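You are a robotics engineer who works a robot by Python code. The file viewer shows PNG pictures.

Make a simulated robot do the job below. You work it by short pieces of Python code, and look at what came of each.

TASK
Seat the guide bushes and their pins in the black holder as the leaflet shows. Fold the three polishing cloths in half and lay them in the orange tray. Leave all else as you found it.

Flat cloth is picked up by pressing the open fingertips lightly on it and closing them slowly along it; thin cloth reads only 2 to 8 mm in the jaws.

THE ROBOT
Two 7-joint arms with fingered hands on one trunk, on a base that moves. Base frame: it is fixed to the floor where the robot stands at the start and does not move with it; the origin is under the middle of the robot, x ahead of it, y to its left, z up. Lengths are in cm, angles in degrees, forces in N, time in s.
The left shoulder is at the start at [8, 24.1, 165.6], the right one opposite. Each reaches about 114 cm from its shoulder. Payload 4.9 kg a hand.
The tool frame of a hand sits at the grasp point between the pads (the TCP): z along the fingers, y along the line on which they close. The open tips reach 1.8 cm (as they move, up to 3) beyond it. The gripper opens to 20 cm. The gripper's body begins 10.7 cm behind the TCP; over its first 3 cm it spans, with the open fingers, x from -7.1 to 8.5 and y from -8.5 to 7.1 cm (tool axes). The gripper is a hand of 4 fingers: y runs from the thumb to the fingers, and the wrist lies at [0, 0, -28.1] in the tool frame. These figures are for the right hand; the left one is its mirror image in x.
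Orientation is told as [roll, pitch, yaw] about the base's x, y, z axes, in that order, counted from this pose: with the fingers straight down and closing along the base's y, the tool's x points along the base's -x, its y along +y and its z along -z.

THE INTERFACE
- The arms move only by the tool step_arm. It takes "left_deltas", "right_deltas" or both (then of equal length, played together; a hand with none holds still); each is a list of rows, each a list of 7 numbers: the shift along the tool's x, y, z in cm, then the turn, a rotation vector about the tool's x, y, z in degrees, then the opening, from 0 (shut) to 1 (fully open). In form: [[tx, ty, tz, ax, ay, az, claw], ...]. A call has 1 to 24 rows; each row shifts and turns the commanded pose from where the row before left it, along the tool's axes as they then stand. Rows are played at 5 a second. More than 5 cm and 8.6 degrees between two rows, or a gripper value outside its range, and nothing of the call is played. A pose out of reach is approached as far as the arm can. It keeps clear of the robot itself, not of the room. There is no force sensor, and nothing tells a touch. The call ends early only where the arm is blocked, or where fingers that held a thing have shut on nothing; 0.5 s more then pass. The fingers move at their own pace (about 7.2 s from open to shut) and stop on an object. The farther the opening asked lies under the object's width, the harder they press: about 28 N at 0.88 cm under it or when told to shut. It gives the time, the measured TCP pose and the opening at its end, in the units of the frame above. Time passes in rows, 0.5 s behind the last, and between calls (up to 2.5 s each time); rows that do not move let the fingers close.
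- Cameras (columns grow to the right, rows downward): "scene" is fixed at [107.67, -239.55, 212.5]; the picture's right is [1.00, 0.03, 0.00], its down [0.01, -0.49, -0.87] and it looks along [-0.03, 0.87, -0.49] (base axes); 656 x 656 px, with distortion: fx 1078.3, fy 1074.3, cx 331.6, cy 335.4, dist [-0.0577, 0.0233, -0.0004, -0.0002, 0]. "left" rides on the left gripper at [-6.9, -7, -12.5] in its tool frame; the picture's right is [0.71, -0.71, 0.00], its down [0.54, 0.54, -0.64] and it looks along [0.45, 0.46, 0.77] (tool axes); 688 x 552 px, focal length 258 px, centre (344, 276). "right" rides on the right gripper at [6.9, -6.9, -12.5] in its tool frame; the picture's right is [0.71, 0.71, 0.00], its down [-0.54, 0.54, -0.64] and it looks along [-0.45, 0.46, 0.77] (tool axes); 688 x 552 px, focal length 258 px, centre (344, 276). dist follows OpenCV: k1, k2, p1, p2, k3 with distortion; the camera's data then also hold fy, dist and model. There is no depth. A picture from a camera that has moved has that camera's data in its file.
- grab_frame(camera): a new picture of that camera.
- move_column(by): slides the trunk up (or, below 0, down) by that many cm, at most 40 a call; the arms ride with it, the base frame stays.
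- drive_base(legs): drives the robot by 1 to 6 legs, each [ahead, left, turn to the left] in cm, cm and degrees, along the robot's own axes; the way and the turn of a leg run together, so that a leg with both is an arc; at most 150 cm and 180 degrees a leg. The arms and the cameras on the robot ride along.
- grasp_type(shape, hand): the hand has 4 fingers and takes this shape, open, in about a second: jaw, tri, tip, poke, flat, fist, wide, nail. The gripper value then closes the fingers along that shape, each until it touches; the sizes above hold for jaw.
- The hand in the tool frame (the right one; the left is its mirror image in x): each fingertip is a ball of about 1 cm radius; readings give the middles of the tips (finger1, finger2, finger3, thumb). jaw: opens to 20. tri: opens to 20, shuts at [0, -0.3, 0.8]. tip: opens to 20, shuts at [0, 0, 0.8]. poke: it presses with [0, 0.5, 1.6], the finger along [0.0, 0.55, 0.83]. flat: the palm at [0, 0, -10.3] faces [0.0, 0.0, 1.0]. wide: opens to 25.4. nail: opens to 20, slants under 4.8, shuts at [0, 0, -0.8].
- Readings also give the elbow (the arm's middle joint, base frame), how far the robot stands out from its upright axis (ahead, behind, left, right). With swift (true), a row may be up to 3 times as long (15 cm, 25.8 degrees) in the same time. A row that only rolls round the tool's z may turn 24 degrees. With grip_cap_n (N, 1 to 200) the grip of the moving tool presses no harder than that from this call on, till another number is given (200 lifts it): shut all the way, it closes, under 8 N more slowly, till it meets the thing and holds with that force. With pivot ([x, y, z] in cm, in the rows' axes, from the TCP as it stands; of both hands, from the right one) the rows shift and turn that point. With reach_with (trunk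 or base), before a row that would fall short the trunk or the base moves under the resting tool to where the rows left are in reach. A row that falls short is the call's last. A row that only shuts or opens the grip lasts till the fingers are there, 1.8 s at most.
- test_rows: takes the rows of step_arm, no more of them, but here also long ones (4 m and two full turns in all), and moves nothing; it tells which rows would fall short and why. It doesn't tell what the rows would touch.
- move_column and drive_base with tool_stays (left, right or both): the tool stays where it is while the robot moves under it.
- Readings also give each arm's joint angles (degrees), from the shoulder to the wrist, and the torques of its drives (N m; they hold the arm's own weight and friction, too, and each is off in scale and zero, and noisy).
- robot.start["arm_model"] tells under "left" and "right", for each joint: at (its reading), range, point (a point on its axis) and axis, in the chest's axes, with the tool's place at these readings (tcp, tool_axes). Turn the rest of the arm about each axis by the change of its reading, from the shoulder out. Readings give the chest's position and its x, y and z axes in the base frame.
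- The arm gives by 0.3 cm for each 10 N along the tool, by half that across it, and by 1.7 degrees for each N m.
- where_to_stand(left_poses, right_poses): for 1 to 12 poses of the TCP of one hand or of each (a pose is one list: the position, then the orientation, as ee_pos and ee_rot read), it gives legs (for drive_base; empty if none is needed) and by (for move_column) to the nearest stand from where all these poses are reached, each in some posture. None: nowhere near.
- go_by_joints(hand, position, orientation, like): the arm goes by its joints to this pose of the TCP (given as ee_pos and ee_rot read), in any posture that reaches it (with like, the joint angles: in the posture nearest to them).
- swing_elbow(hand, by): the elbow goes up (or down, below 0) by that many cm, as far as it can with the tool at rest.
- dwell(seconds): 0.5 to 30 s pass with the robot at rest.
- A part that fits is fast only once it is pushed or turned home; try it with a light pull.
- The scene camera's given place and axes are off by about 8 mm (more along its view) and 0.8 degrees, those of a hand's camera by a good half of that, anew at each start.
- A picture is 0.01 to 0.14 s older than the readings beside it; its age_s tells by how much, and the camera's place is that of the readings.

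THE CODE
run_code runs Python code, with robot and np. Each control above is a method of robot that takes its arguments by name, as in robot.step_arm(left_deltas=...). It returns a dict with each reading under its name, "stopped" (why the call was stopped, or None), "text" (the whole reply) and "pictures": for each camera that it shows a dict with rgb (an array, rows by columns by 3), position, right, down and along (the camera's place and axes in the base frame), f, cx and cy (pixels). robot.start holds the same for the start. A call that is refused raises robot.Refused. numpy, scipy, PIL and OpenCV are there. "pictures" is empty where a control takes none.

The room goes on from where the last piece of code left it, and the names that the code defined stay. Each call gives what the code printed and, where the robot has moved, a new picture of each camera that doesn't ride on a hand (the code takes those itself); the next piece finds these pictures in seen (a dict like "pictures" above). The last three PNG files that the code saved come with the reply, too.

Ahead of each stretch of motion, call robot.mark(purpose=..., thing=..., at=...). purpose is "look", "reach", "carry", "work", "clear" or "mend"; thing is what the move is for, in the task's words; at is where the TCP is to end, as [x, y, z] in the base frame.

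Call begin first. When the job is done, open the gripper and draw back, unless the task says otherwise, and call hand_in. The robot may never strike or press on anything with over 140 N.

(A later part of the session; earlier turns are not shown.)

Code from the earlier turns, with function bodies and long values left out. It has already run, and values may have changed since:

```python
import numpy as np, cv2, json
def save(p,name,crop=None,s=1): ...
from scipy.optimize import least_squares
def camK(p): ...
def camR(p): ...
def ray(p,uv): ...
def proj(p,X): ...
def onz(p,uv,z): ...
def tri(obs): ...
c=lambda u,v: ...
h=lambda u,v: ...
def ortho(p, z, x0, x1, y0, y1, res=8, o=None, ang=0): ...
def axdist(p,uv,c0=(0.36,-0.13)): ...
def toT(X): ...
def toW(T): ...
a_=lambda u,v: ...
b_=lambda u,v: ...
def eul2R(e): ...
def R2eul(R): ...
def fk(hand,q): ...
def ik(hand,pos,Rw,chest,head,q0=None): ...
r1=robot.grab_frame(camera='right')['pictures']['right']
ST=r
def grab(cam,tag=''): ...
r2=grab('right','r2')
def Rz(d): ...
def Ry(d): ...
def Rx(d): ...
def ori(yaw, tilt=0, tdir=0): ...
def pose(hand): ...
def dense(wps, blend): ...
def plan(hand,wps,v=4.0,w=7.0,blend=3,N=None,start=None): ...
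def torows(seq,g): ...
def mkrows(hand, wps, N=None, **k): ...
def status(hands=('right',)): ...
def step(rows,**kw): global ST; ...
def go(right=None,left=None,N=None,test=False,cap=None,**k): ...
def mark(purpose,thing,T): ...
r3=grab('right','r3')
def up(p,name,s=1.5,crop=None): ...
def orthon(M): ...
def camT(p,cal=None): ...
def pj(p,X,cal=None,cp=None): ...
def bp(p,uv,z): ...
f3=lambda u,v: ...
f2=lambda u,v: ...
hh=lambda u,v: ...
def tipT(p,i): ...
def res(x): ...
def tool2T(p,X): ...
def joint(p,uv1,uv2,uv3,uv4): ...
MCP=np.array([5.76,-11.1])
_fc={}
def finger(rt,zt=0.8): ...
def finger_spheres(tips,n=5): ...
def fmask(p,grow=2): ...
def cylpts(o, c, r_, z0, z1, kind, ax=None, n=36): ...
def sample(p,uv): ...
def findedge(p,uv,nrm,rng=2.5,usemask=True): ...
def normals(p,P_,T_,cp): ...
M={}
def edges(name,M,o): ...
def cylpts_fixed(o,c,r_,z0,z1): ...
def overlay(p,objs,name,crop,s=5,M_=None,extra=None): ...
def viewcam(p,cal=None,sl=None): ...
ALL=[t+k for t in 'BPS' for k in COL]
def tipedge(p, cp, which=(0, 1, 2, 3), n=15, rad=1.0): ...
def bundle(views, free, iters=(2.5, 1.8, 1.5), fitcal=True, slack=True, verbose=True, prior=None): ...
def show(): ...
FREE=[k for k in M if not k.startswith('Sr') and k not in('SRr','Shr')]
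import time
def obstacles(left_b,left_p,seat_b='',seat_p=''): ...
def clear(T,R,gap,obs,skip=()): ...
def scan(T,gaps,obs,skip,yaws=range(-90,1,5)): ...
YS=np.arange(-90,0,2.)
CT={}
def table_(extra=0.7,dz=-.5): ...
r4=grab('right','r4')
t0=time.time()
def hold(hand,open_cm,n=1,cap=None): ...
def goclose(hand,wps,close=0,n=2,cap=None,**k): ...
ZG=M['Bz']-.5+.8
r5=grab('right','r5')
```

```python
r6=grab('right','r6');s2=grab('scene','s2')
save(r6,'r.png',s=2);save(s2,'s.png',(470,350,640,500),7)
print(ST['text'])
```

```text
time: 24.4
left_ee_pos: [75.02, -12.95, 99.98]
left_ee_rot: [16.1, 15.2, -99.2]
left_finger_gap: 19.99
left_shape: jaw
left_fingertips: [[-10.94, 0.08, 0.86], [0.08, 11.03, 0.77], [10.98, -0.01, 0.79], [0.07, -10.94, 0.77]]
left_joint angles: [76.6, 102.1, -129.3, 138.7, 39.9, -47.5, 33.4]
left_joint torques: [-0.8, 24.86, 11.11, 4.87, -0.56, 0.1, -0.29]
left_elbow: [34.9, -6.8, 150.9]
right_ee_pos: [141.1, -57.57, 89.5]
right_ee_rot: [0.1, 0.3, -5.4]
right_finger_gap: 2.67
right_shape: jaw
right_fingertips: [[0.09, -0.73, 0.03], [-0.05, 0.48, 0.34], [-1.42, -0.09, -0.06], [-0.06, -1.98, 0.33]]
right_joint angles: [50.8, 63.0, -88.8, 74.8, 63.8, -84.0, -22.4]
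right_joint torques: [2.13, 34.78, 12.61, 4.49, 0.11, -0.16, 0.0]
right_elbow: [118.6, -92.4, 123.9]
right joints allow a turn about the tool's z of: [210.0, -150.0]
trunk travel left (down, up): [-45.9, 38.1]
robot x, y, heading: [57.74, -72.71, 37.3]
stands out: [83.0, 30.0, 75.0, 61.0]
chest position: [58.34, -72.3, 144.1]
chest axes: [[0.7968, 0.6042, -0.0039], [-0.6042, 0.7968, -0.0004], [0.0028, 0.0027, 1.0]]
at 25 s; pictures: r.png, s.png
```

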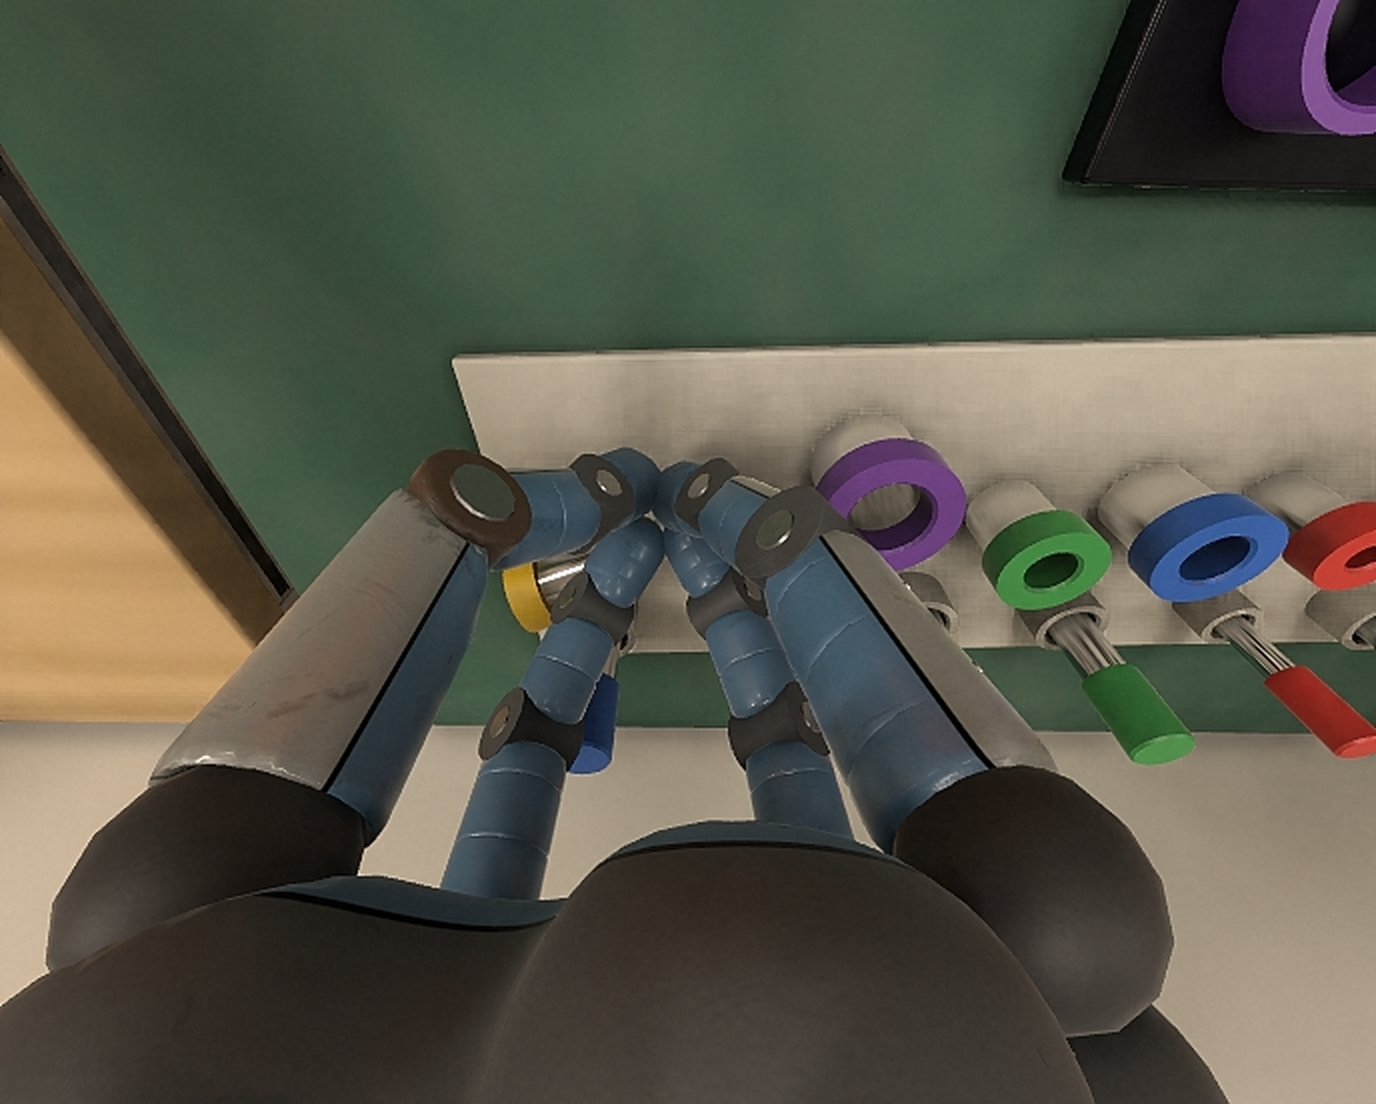

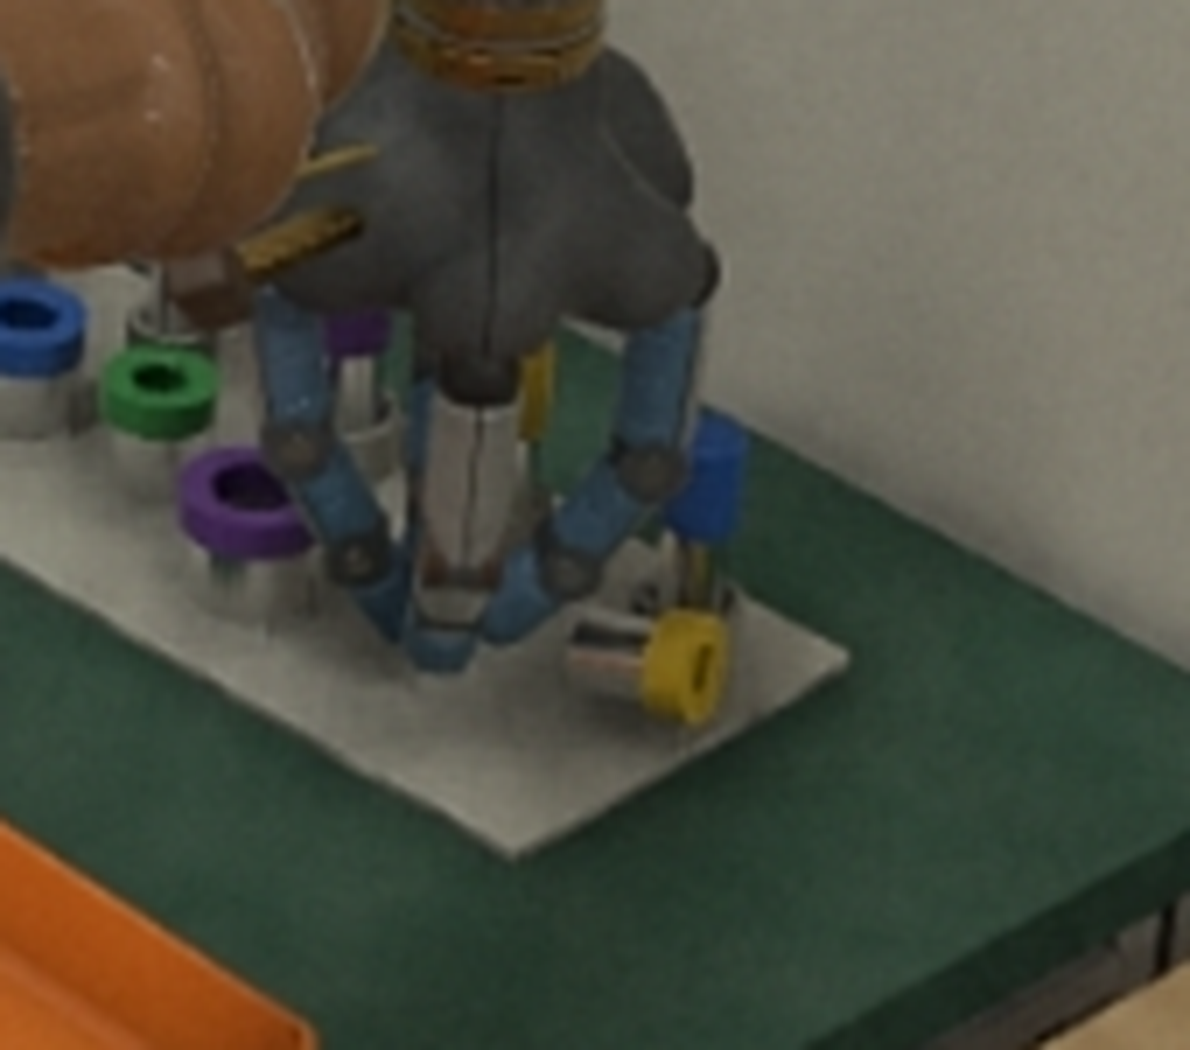

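```python
def finger(rt,zt=0.8):
    key=(round(rt,2),round(zt,2))
    if key not in _fc:
        def ch(x):
            a=np.radians([x[0],x[0]-x[1],x[0]-1.8*x[1]]);P_=[MCP]
            for l,t in zip([6.6,4.15,2.55],a): P_.append(P_[-1]+l*np.array([np.sin(t),np.cos(t)]))
            return np.array(P_)
        _fc[key]=ch(least_squares(lambda x:ch(x)[-1]-[rt,zt],[15,30]).x)
    return _fc[key]
_fc.clear();print(finger(2.95),finger(6.95))
table_()
def bestyaw(k,others):
    v=np.min([CT[k,'']]+[CT[k,j] for j in others],0);return float(YS[v.argmax()]),round(float(v.max()),2)
for od in ['wbrgp','wrbgp','wpbgr']:
    print([(k,bestyaw(k,od[i+1:])) for i,k in enumerate(od)])
p0,Ra=pose('right')
mark('reach','white guide bush',(M['Bwa'],M['Bwb'],ZG))
go(right=[((p0[0],p0[1],93),Ra,0),((p0[0]-.5,p0[1]+1,97),Ra,5.0),((M['Bwa'],M['Bwb']-2,97),ori(-16),5.0),((M['Bwa'],M['Bwb'],95.3),ori(-16),5.0)],cap=5)
print(ST['right_fingertips'])
r7=grab('right','r7');r7['loose']=2;save(r7,'r.png',s=2)
```

```text
[[  5.76 -11.1 ]
 [  6.68  -4.56]
 [  4.94  -0.8 ]
 [  2.95   0.8 ]] [[  5.76 -11.1 ]
 [  9.01  -5.36]
 [  8.48  -1.24]
 [  6.95   0.8 ]]
[('w', (-14.0, 1.03)), ('b', (-32.0, 0.1)), ('r', (-22.0, 1.09)), ('g', (-74.0, 0.51)), ('p', (-90.0, 1.02))]
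[('w', (-14.0, 1.03)), ('r', (-36.0, 0.05)), ('b', (-32.0, 0.1)), ('g', (-74.0, 0.51)), ('p', (-90.0, 1.02))]
[('w', (-14.0, 1.03)), ('p', (-82.0, 0.16)), ('b', (-32.0, 0.1)), ('g', (-78.0, 0.88)), ('r', (-22.0, 1.09))]
t=26.0 right T=[50.84 18.1  91.23] eul=[  0.2   0.3 -43.9] gap=0.0 q=[51.3, 63.7, -88.0, 76.5, 64.2, -85.5, -21.7] stop=stopped in row 1 (right hand): the held thing left the tool; the commanded pose is now the measured one
  ! stopped in row 1 (right hand): the held thing left the tool; the commanded pose is now the measured one
[[0.83, 0.05, 0.91], [-0.07, 1.23, 1.14], [-1.08, 0.03, 0.97], [-0.05, -1.17, 1.04]]
at 26 s; pictures: scene, r.png
```

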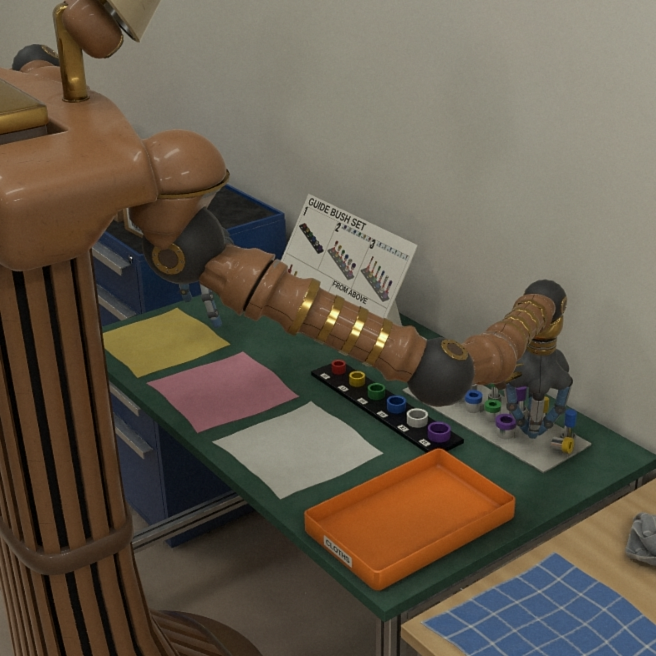

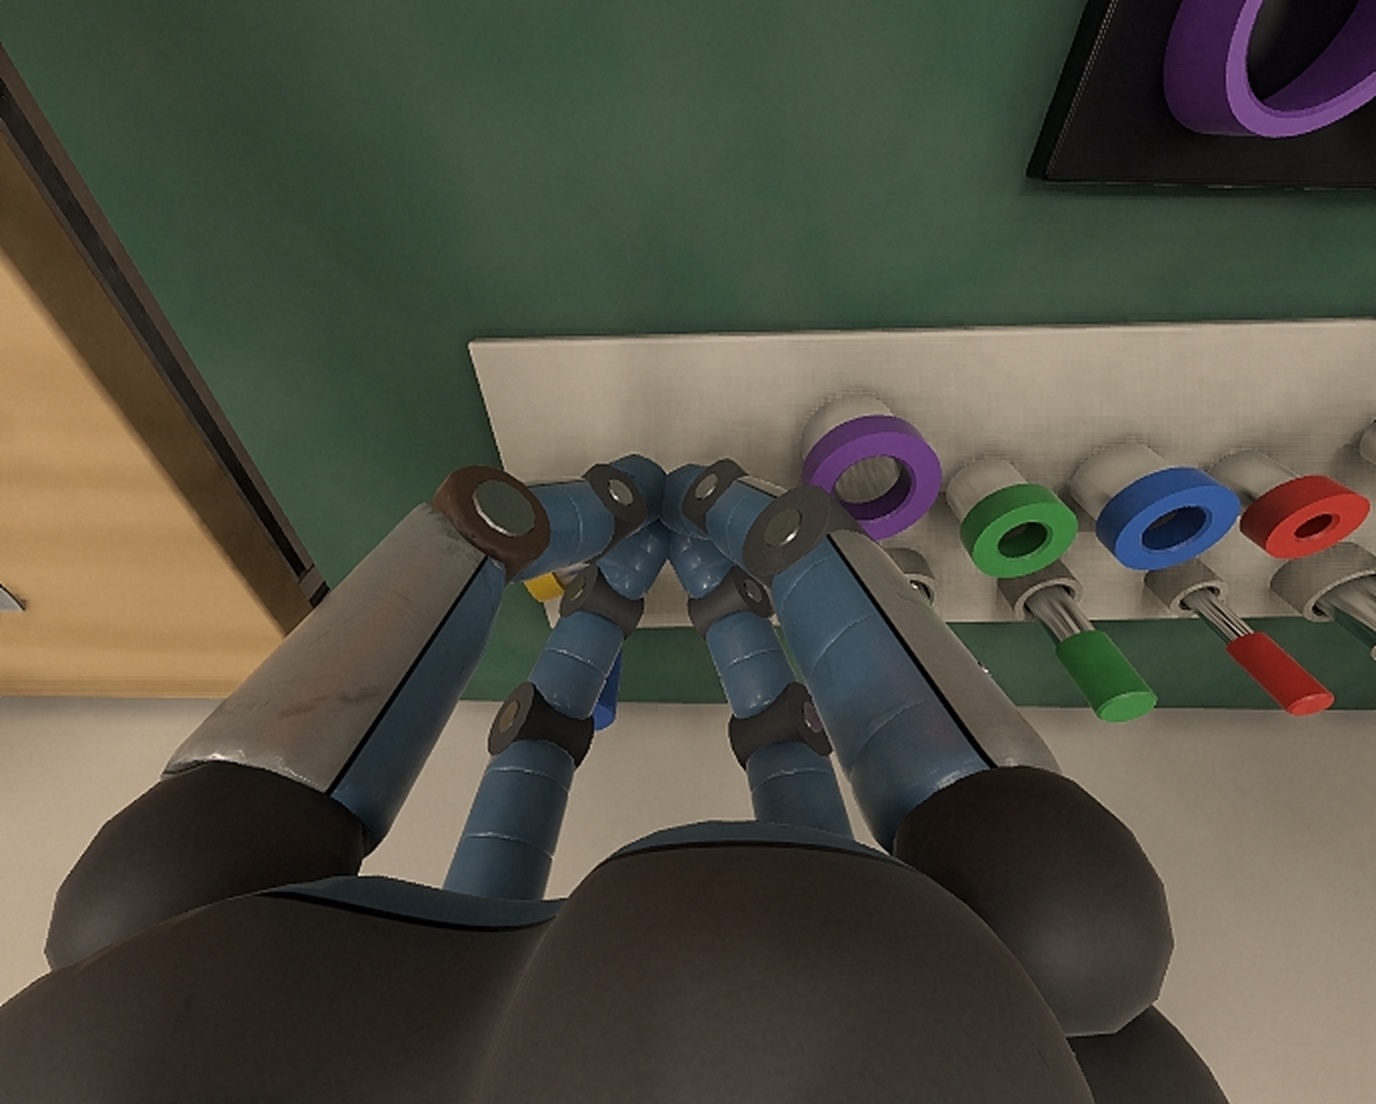

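```python
s3=grab('scene','s3')
a=np.hstack([x['rgb'][400:480,520:610] for x in (s2,seen['scene'],s3)]);save(a,'s.png',s=6)
```

```text
at 26 s; pictures: s.png
```

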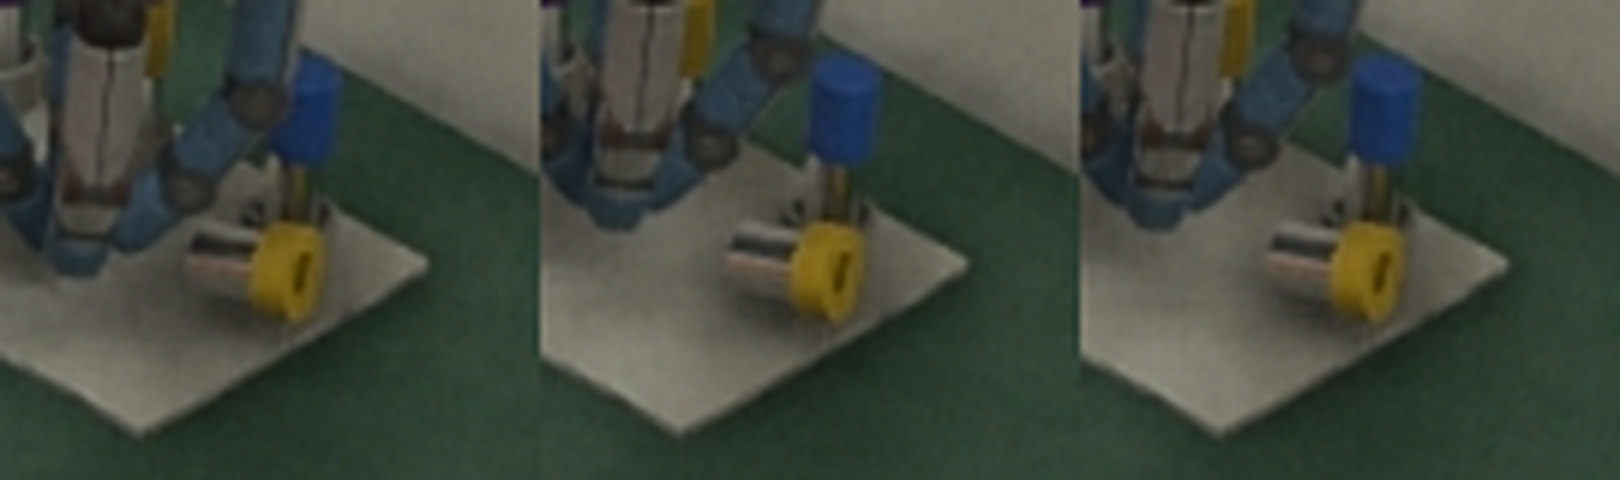

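```python
p0,Ra=pose('right')
mark('reach','white guide bush',(M['Bwa'],M['Bwb'],ZG))
go(right=[((p0[0],p0[1],93.5),Ra,0),((p0[0]-.5,p0[1]+1,97),Ra,5.0),((M['Bwa'],M['Bwb']-2,97),ori(-15),5.0),((M['Bwa'],M['Bwb'],95.3),ori(-15),5.0)],cap=5)
print(ST['right_fingertips'])
r7=grab('right','r7');r7['loose']=2;save(r7,'r.png',s=2)
sd=bundle([(r7,ALL,(0,1,2,3)),(r4,['Bp','Bg','Bb','Br','Pg','Pr','Pb','Pw','Sp'],(0,1,2,3)),(r3,[x for x in ALL if x!='By'],(0,1,2,3)),(r2,[x for x in ALL if x!='By'],(1,2))],[k for k in FREE+['Sra','Srb'] if k[1] not in 'Rh' and not k.startswith('By')],iters=(2.5,1.5))
show()
overlay(r7,ALL,'a.png',(0,0,688,400),2);
```

```text
t=28.6 right T=[49.29 46.54 95.31] eul=[ -0.2   0.2 -15.1] gap=4.99 q=[30.1, 65.9, -88.4, 84.3, 65.8, -89.2, -22.2] stop=None
[[3.55, -0.06, 0.79], [0.06, 3.47, 0.81], [-3.51, 0.0, 0.9], [0.05, -3.51, 0.76]]
cal [-0.32  0.01 -0.37  0.74  0.06 -0.07] sd [0.12 0.1  0.11 0.03 0.04 0.09]
[('r7', 'tips', 58, 0.39), ('r4', 'tips', 54, 0.44), ('r3', 'Sw', 7, 0.53), ('r3', 'tips', 55, 0.62), ('r2', 'Sb', 11, 0.38), ('r2', 'tips', 29, 0.53)]
r7 [ 0.05 -0.02  0.02 -0.08 -0.03 -0.02]
r4 [ 0.06  0.03 -0.04  0.04 -0.04 -0.  ]
r3 [-0.01 -0.04 -0.02  0.06  0.   -0.03]
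r2 [-0.09 -0.03  0.01 -0.04  0.02  0.02]
B r:(51.48,41.05)  y:(50.95,18.02)  g:(52.36,31.00)  b:(51.71,36.15)  w:(49.19,46.51)  p:(50.33,24.97)
P r:(57.05,42.15)  y:(58.00,21.84)  g:(57.34,35.40)  b:(58.36,15.06)  w:(56.74,48.93)  p:(57.70,28.60)
S r:(38.53,66.31)  y:(38.54,59.55)  g:(38.55,52.79)  b:(38.57,46.02)  w:(38.57,39.16)  p:(38.61,32.44)
BR [2.87 3.17 3.48 3.79 4.15 4.37]
Bh [1.04 1.37 1.64 1.93 2.25 2.56]
PR [1.34 1.68 1.9  2.22 2.58 2.81]
SR [3.16 3.46 3.75 4.05 4.38 4.63]
Sh [2.18 2.48 2.77 3.07 3.33 3.69]
{'Bz': np.float64(89.22), 'Bc': np.float64(1.08), 'Sz': np.float64(88.07), 'Sz0': np.float64(86.2), 'Pz': np.float64(92.84), 'Pc': np.float64(2.96), 'tipr': np.float64(1.0)}
at 29 s; pictures: scene, r.png, a.png
```

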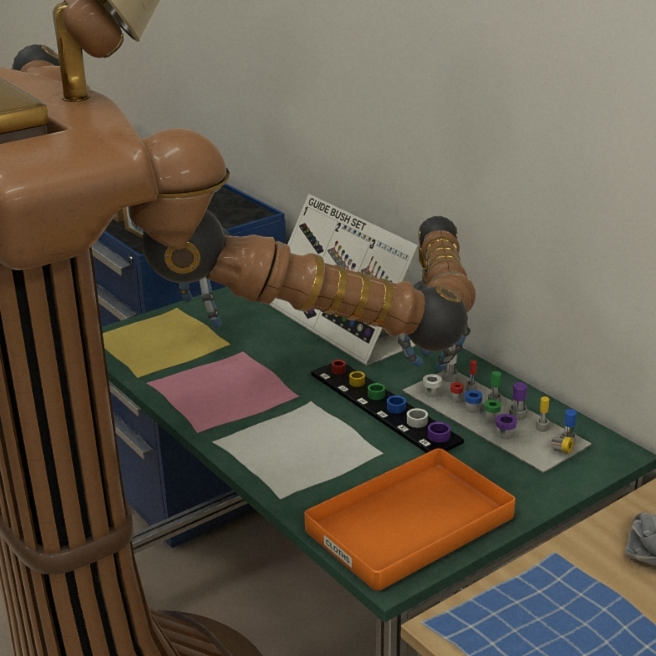

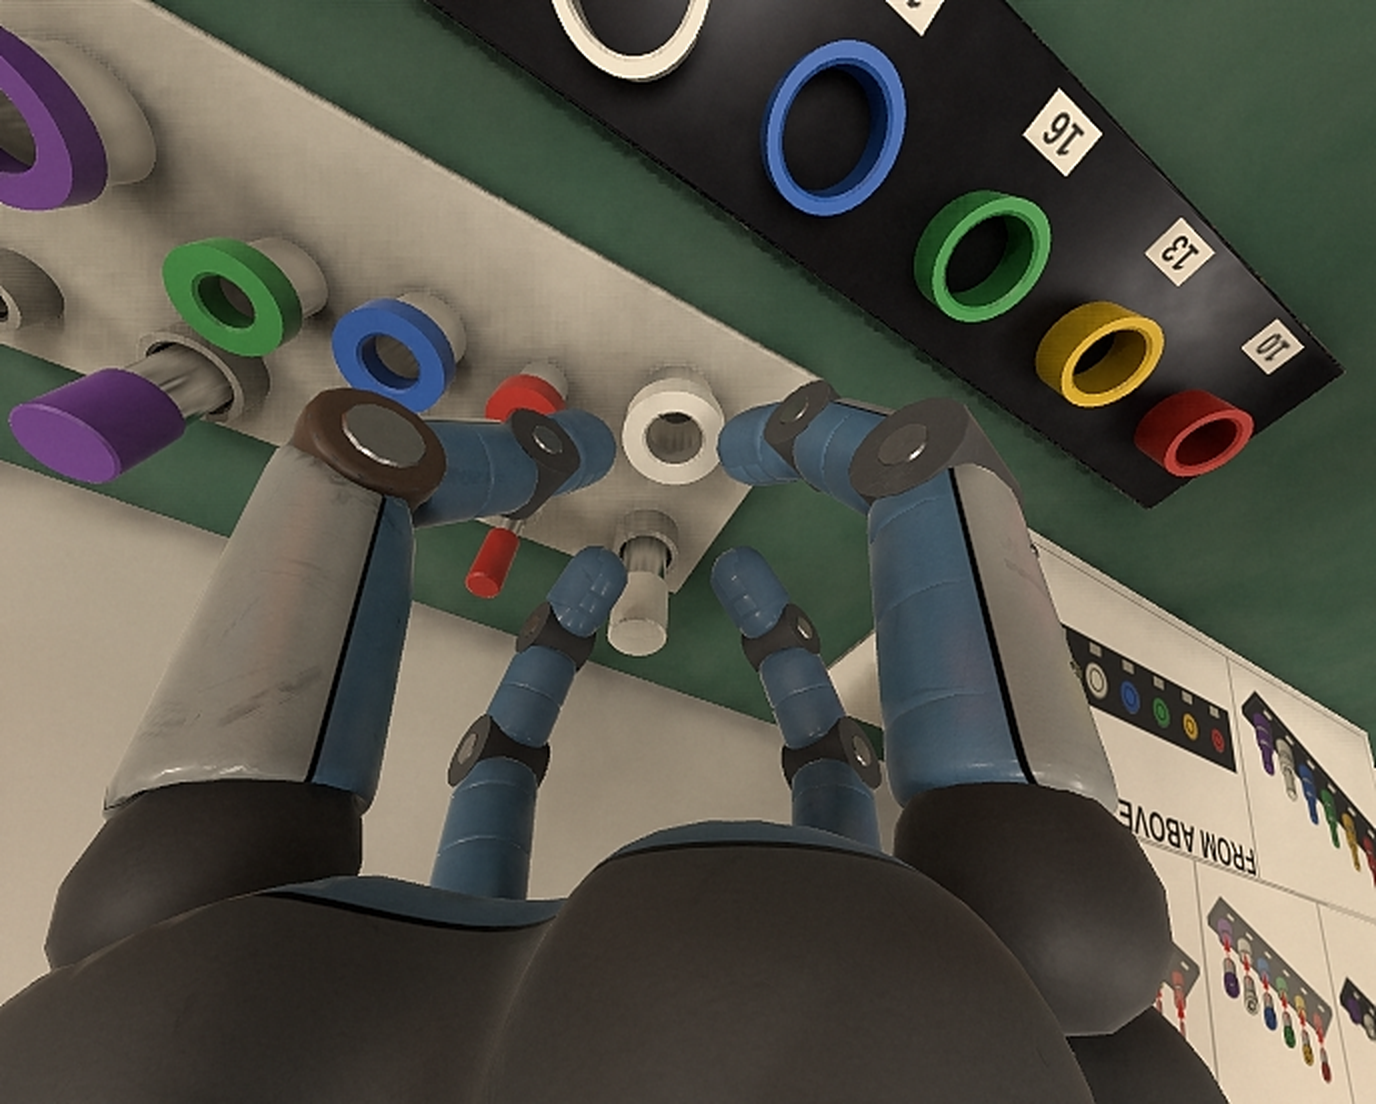

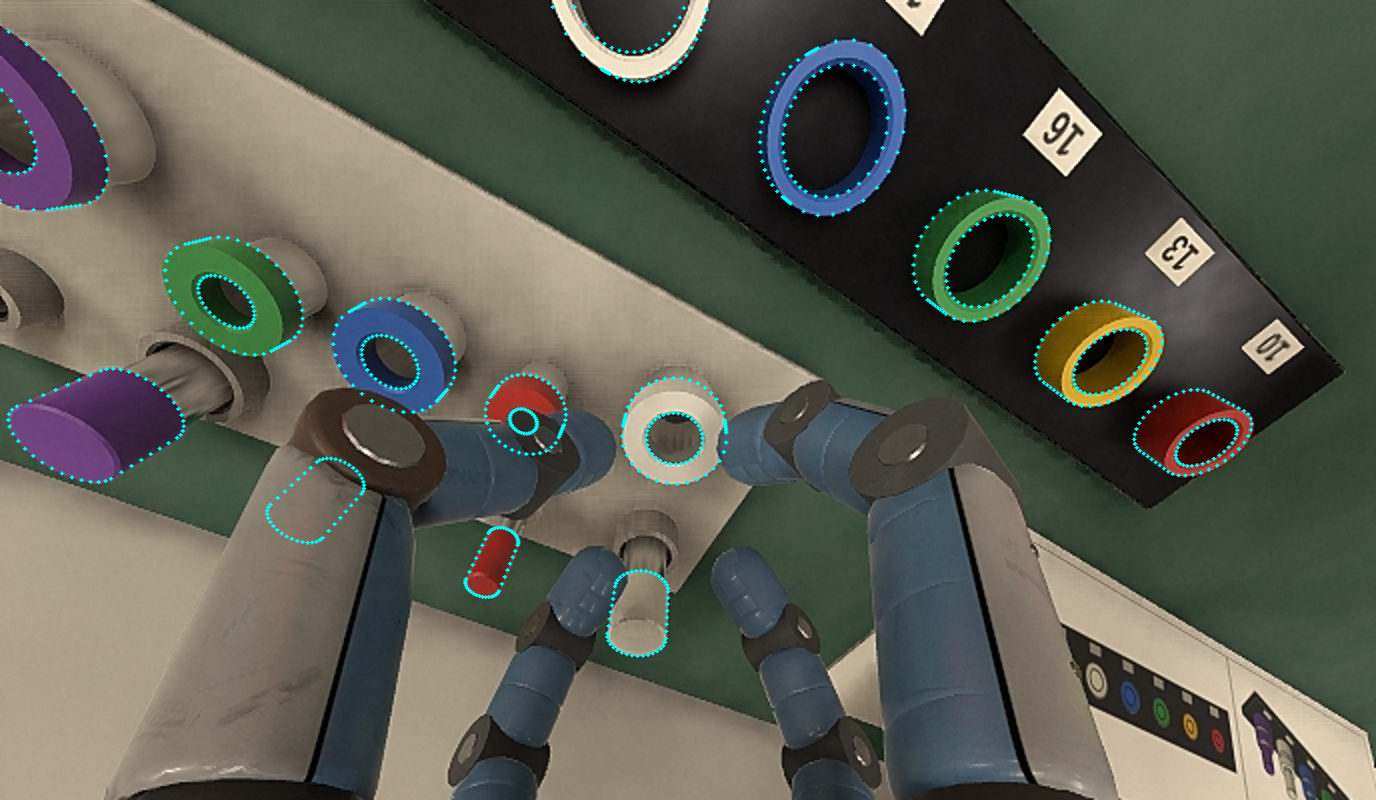

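```python
ZG=M['Bz']-.6+.8
goclose('right',[((M['Bwa'],M['Bwb'],ZG),ori(-15),5.0)],v=2,n=1,cap=5)
print(ST['right_fingertips'],ST['right_joint torques'])
r8=grab('right','r8')
overlay(r8,['Bw','Pw','Pr','Br'],'a.png',(220,170,480,380),5);
```

```text
t=30.7 right T=[49.24 46.52 89.42] eul=[  0.2   0.  -15.1] gap=3.54 q=[29.6, 61.9, -90.1, 80.2, 62.3, -84.9, -24.5] stop=None
[[2.79, 0.0, 0.75], [-0.07, 2.92, 0.81], [-2.69, -0.08, 0.79], [-0.01, -2.7, 0.84]] [1.52, 33.1, 12.96, 5.37, 0.11, -0.3, -0.02]
at 31 s; pictures: scene, a.png
```

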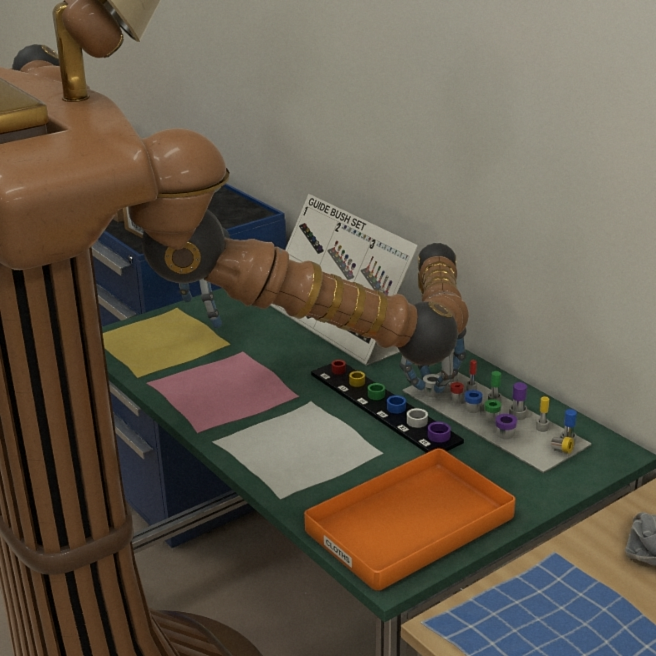

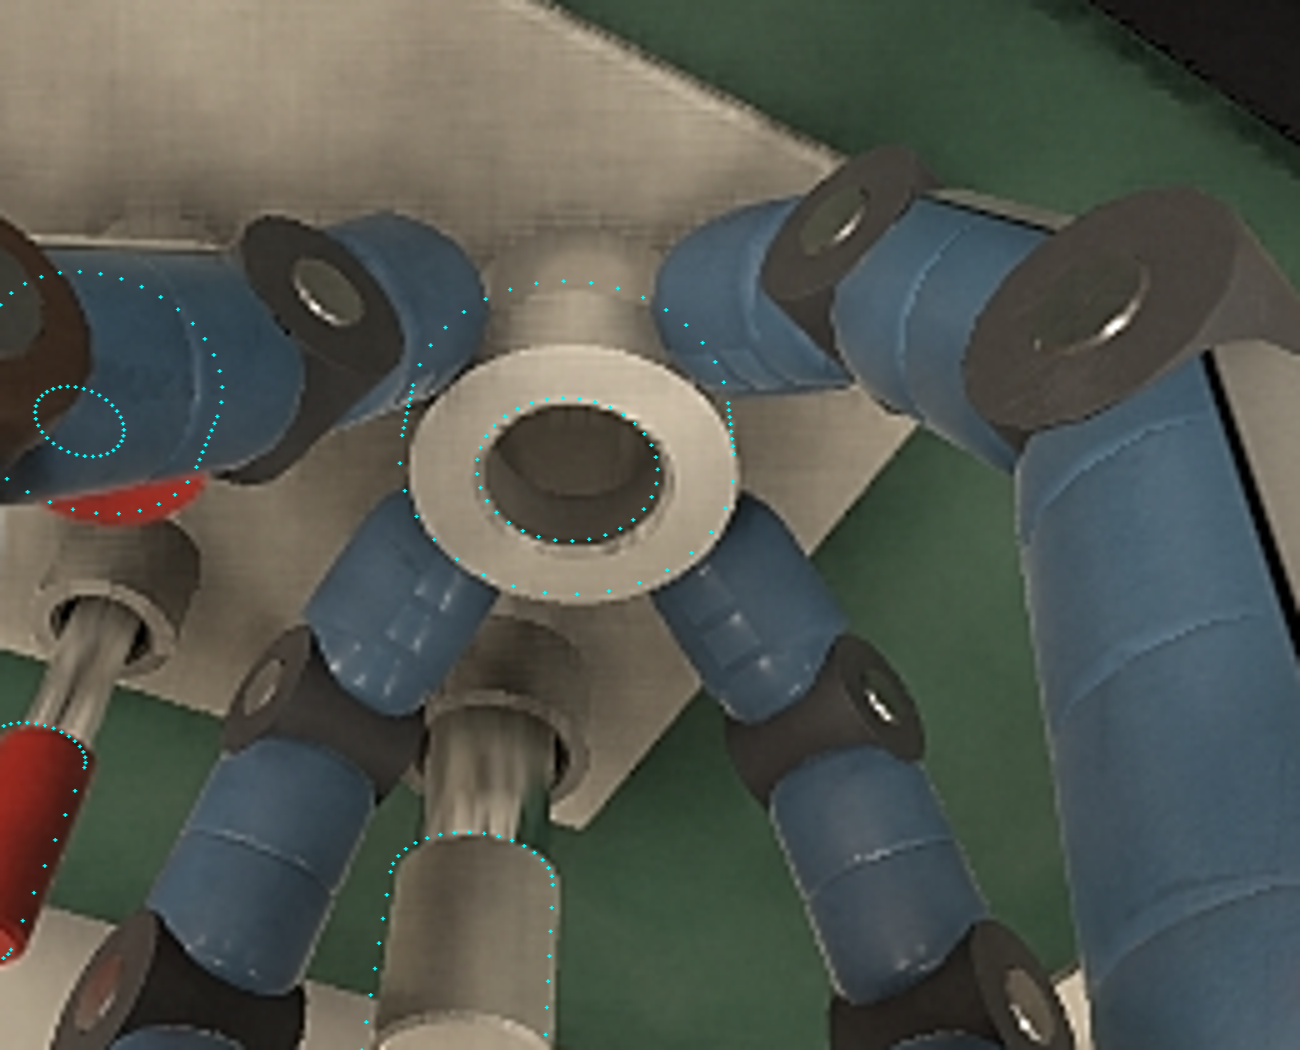

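```python
r5['loose']=r8['loose']=2
NB=[x for x in ALL if x!='By']
VL=[(r8,[x for x in NB if x!='Bw'],None),(r5,['Bp','Bg','Bb','Br','Pg','Pr','Pb','Sp'],None),(r7,NB,(0,1,2,3)),(r4,['Bp','Bg','Bb','Br','Pg','Pr','Pb','Pw','Sp'],(0,1,2,3)),(r3,NB,(0,1,2,3)),(r2,NB,(1,2))]
t0=time.time()
sd=bundle(VL,[k for k in FREE+['Sra','Srb'] if k[1] not in 'Rh' and not k.startswith('By')],iters=(3.5,2))
show();print(time.time()-t0)
overlay(r8,ALL,'a.png',(0,0,688,400),2,extra=tipedge(r8,viewcam(r8))[0]);overlay(r5,ALL,'b.png',(0,0,688,400),2);
```

```text
cal [-0.41  0.01 -0.43  0.74  0.04 -0.14] sd [0.1  0.08 0.1  0.03 0.04 0.09]
[('r8', 'Br', 8, 1.0), ('r8', 'Pg', 21, 0.47), ('r7', 'Sw', 30, 0.75), ('r7', 'tips', 57, 0.48), ('r4', 'tips', 58, 0.44), ('r3', 'Sw', 8, 0.61), ('r3', 'tips', 55, 0.8), ('r2', 'Sb', 10, 0.74), ('r2', 'tips', 28, 0.54)]
r8 [-0.01  0.    0.03 -0.09 -0.04 -0.07]
r5 [ 0.01  0.03 -0.04  0.05 -0.02 -0.05]
r7 [ 0.05 -0.03  0.01 -0.07 -0.02 -0.  ]
r4 [ 0.05  0.05 -0.02  0.05 -0.01  0.02]
r3 [-0.03 -0.05 -0.    0.06  0.   -0.01]
r2 [-0.06 -0.05 -0.01 -0.03  0.02  0.05]
B r:(51.47,41.06)  y:(50.95,18.02)  g:(52.35,31.01)  b:(51.69,36.15)  w:(49.16,46.50)  p:(50.32,24.97)
P r:(57.02,42.16)  y:(58.00,21.86)  g:(57.33,35.39)  b:(58.36,15.09)  w:(56.70,48.92)  p:(57.70,28.63)
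S r:(38.50,66.29)  y:(38.52,59.53)  g:(38.54,52.77)  b:(38.55,46.00)  w:(38.56,39.17)  p:(38.61,32.43)
BR [2.87 3.17 3.48 3.79 4.15 4.37]
Bh [1.04 1.37 1.64 1.93 2.25 2.56]
PR [1.34 1.68 1.9  2.22 2.58 2.81]
SR [3.16 3.46 3.75 4.05 4.38 4.63]
Sh [2.18 2.48 2.77 3.07 3.33 3.69]
{'Bz': np.float64(89.28), 'Bc': np.float64(1.09), 'Sz': np.float64(88.1), 'Sz0': np.float64(86.24), 'Pz': np.float64(92.91), 'Pc': np.float64(2.97), 'tipr': np.float64(1.0)}
53.6056170463562
at 31 s; pictures: a.png, b.png
```

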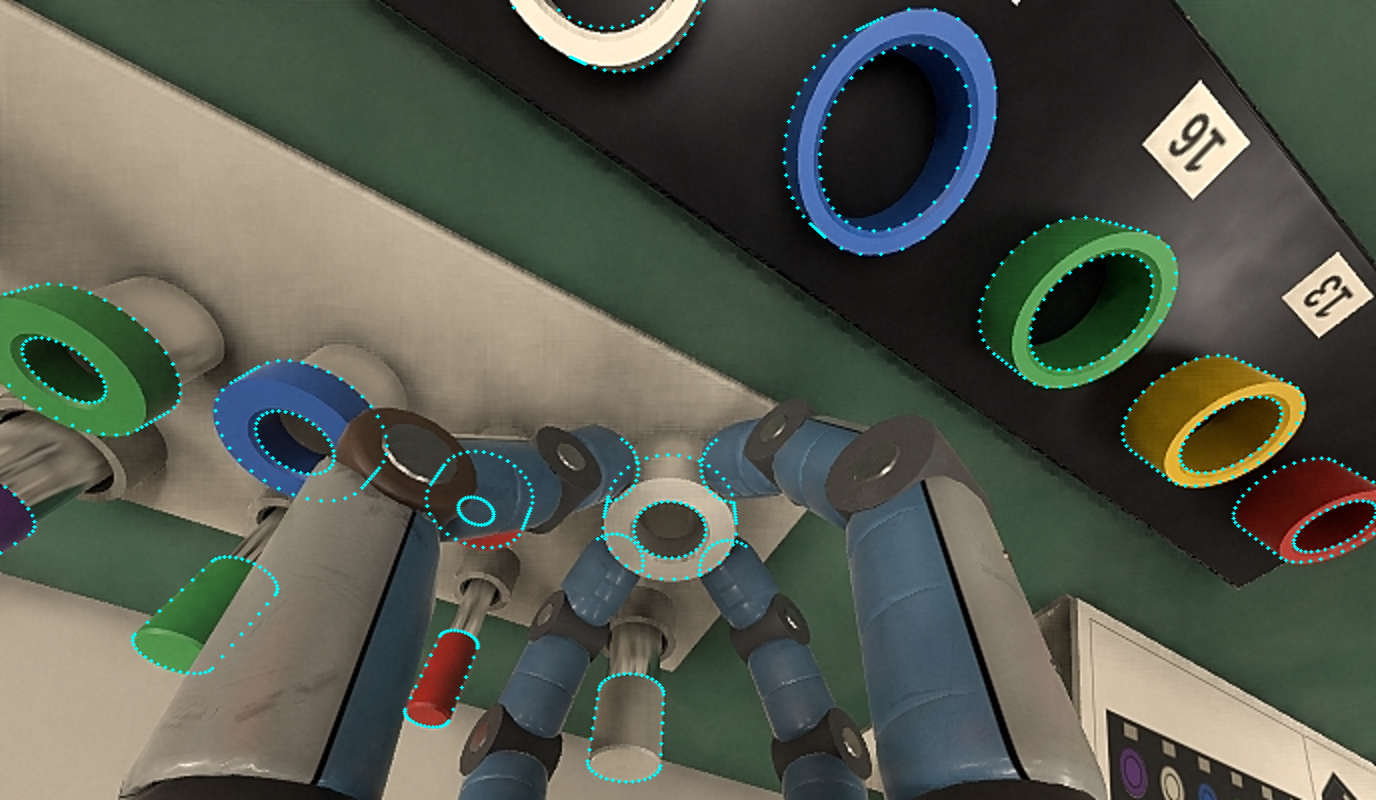

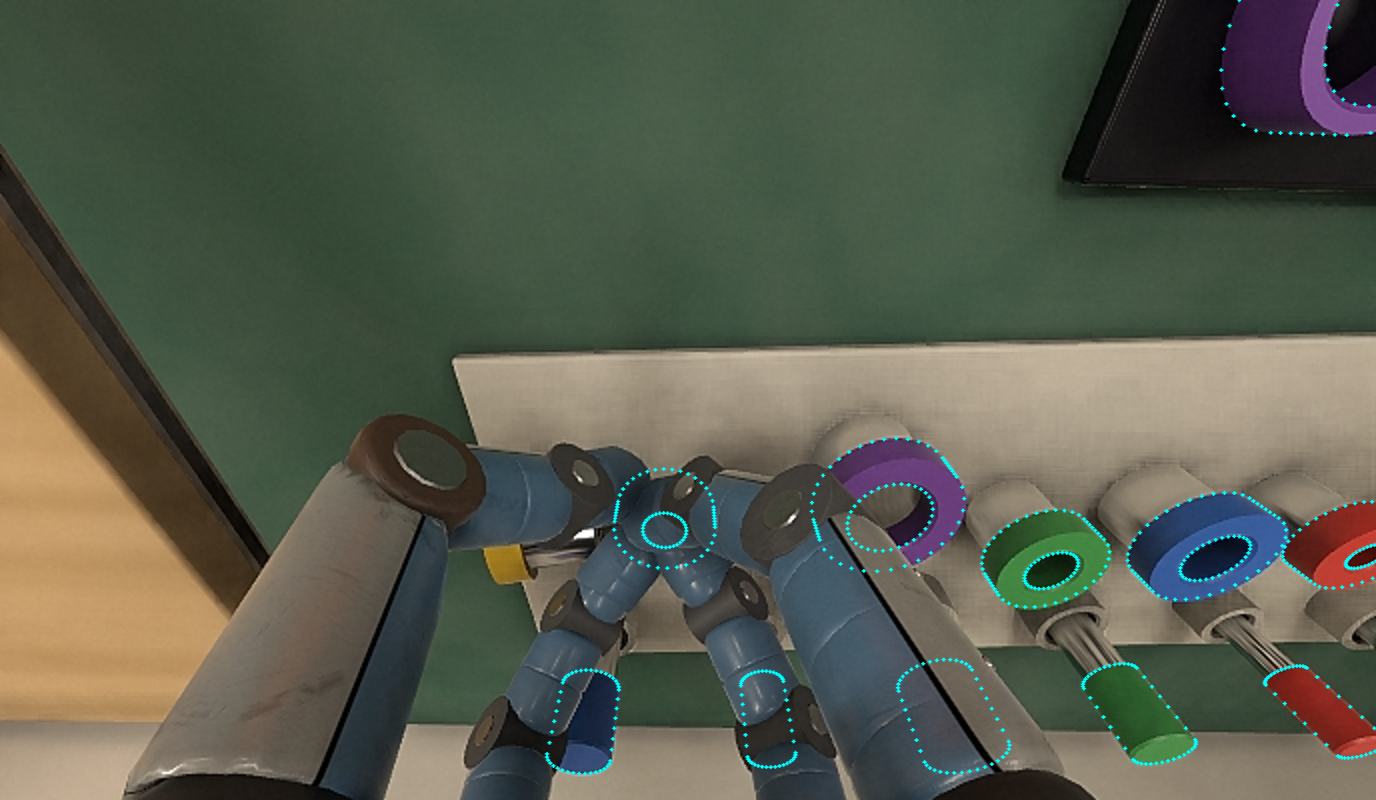

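```python
p0,Ra=pose('right')
mark('carry','white guide bush',(M['Swa'],M['Swb'],90.3))
go(right=[((p0[0],p0[1],94.3),Ra),((M['Swa']+.5,M['Swb']+.3,94.6),ori(-45)),((M['Swa'],M['Swb'],93.4),ori(-45))],v=2.5,w=6,blend=[2,1])
print(ST['right_fingertips'],ST['right_joint torques'])
r9=grab('right','r9');r9['loose']=2
overlay(r9,['Sw','Sb','Sp'],'a.png',(220,150,480,360),5);save(r9,'r.png',s=2)
```

```text
t=33.0 right T=[38.58 39.17 93.35] eul=[ -0.1  -0.3 -44.8] gap=3.55 q=[48.6, 57.7, -93.3, 105.2, 57.5, -95.3, 9.4] stop=None
[[2.79, 0.0, 0.75], [-0.07, 2.92, 0.81], [-2.69, -0.08, 0.79], [-0.01, -2.7, 0.84]] [1.77, 27.64, 13.26, 6.56, 0.13, -0.32, 0.02]
at 33 s; pictures: scene, a.png, r.png
```

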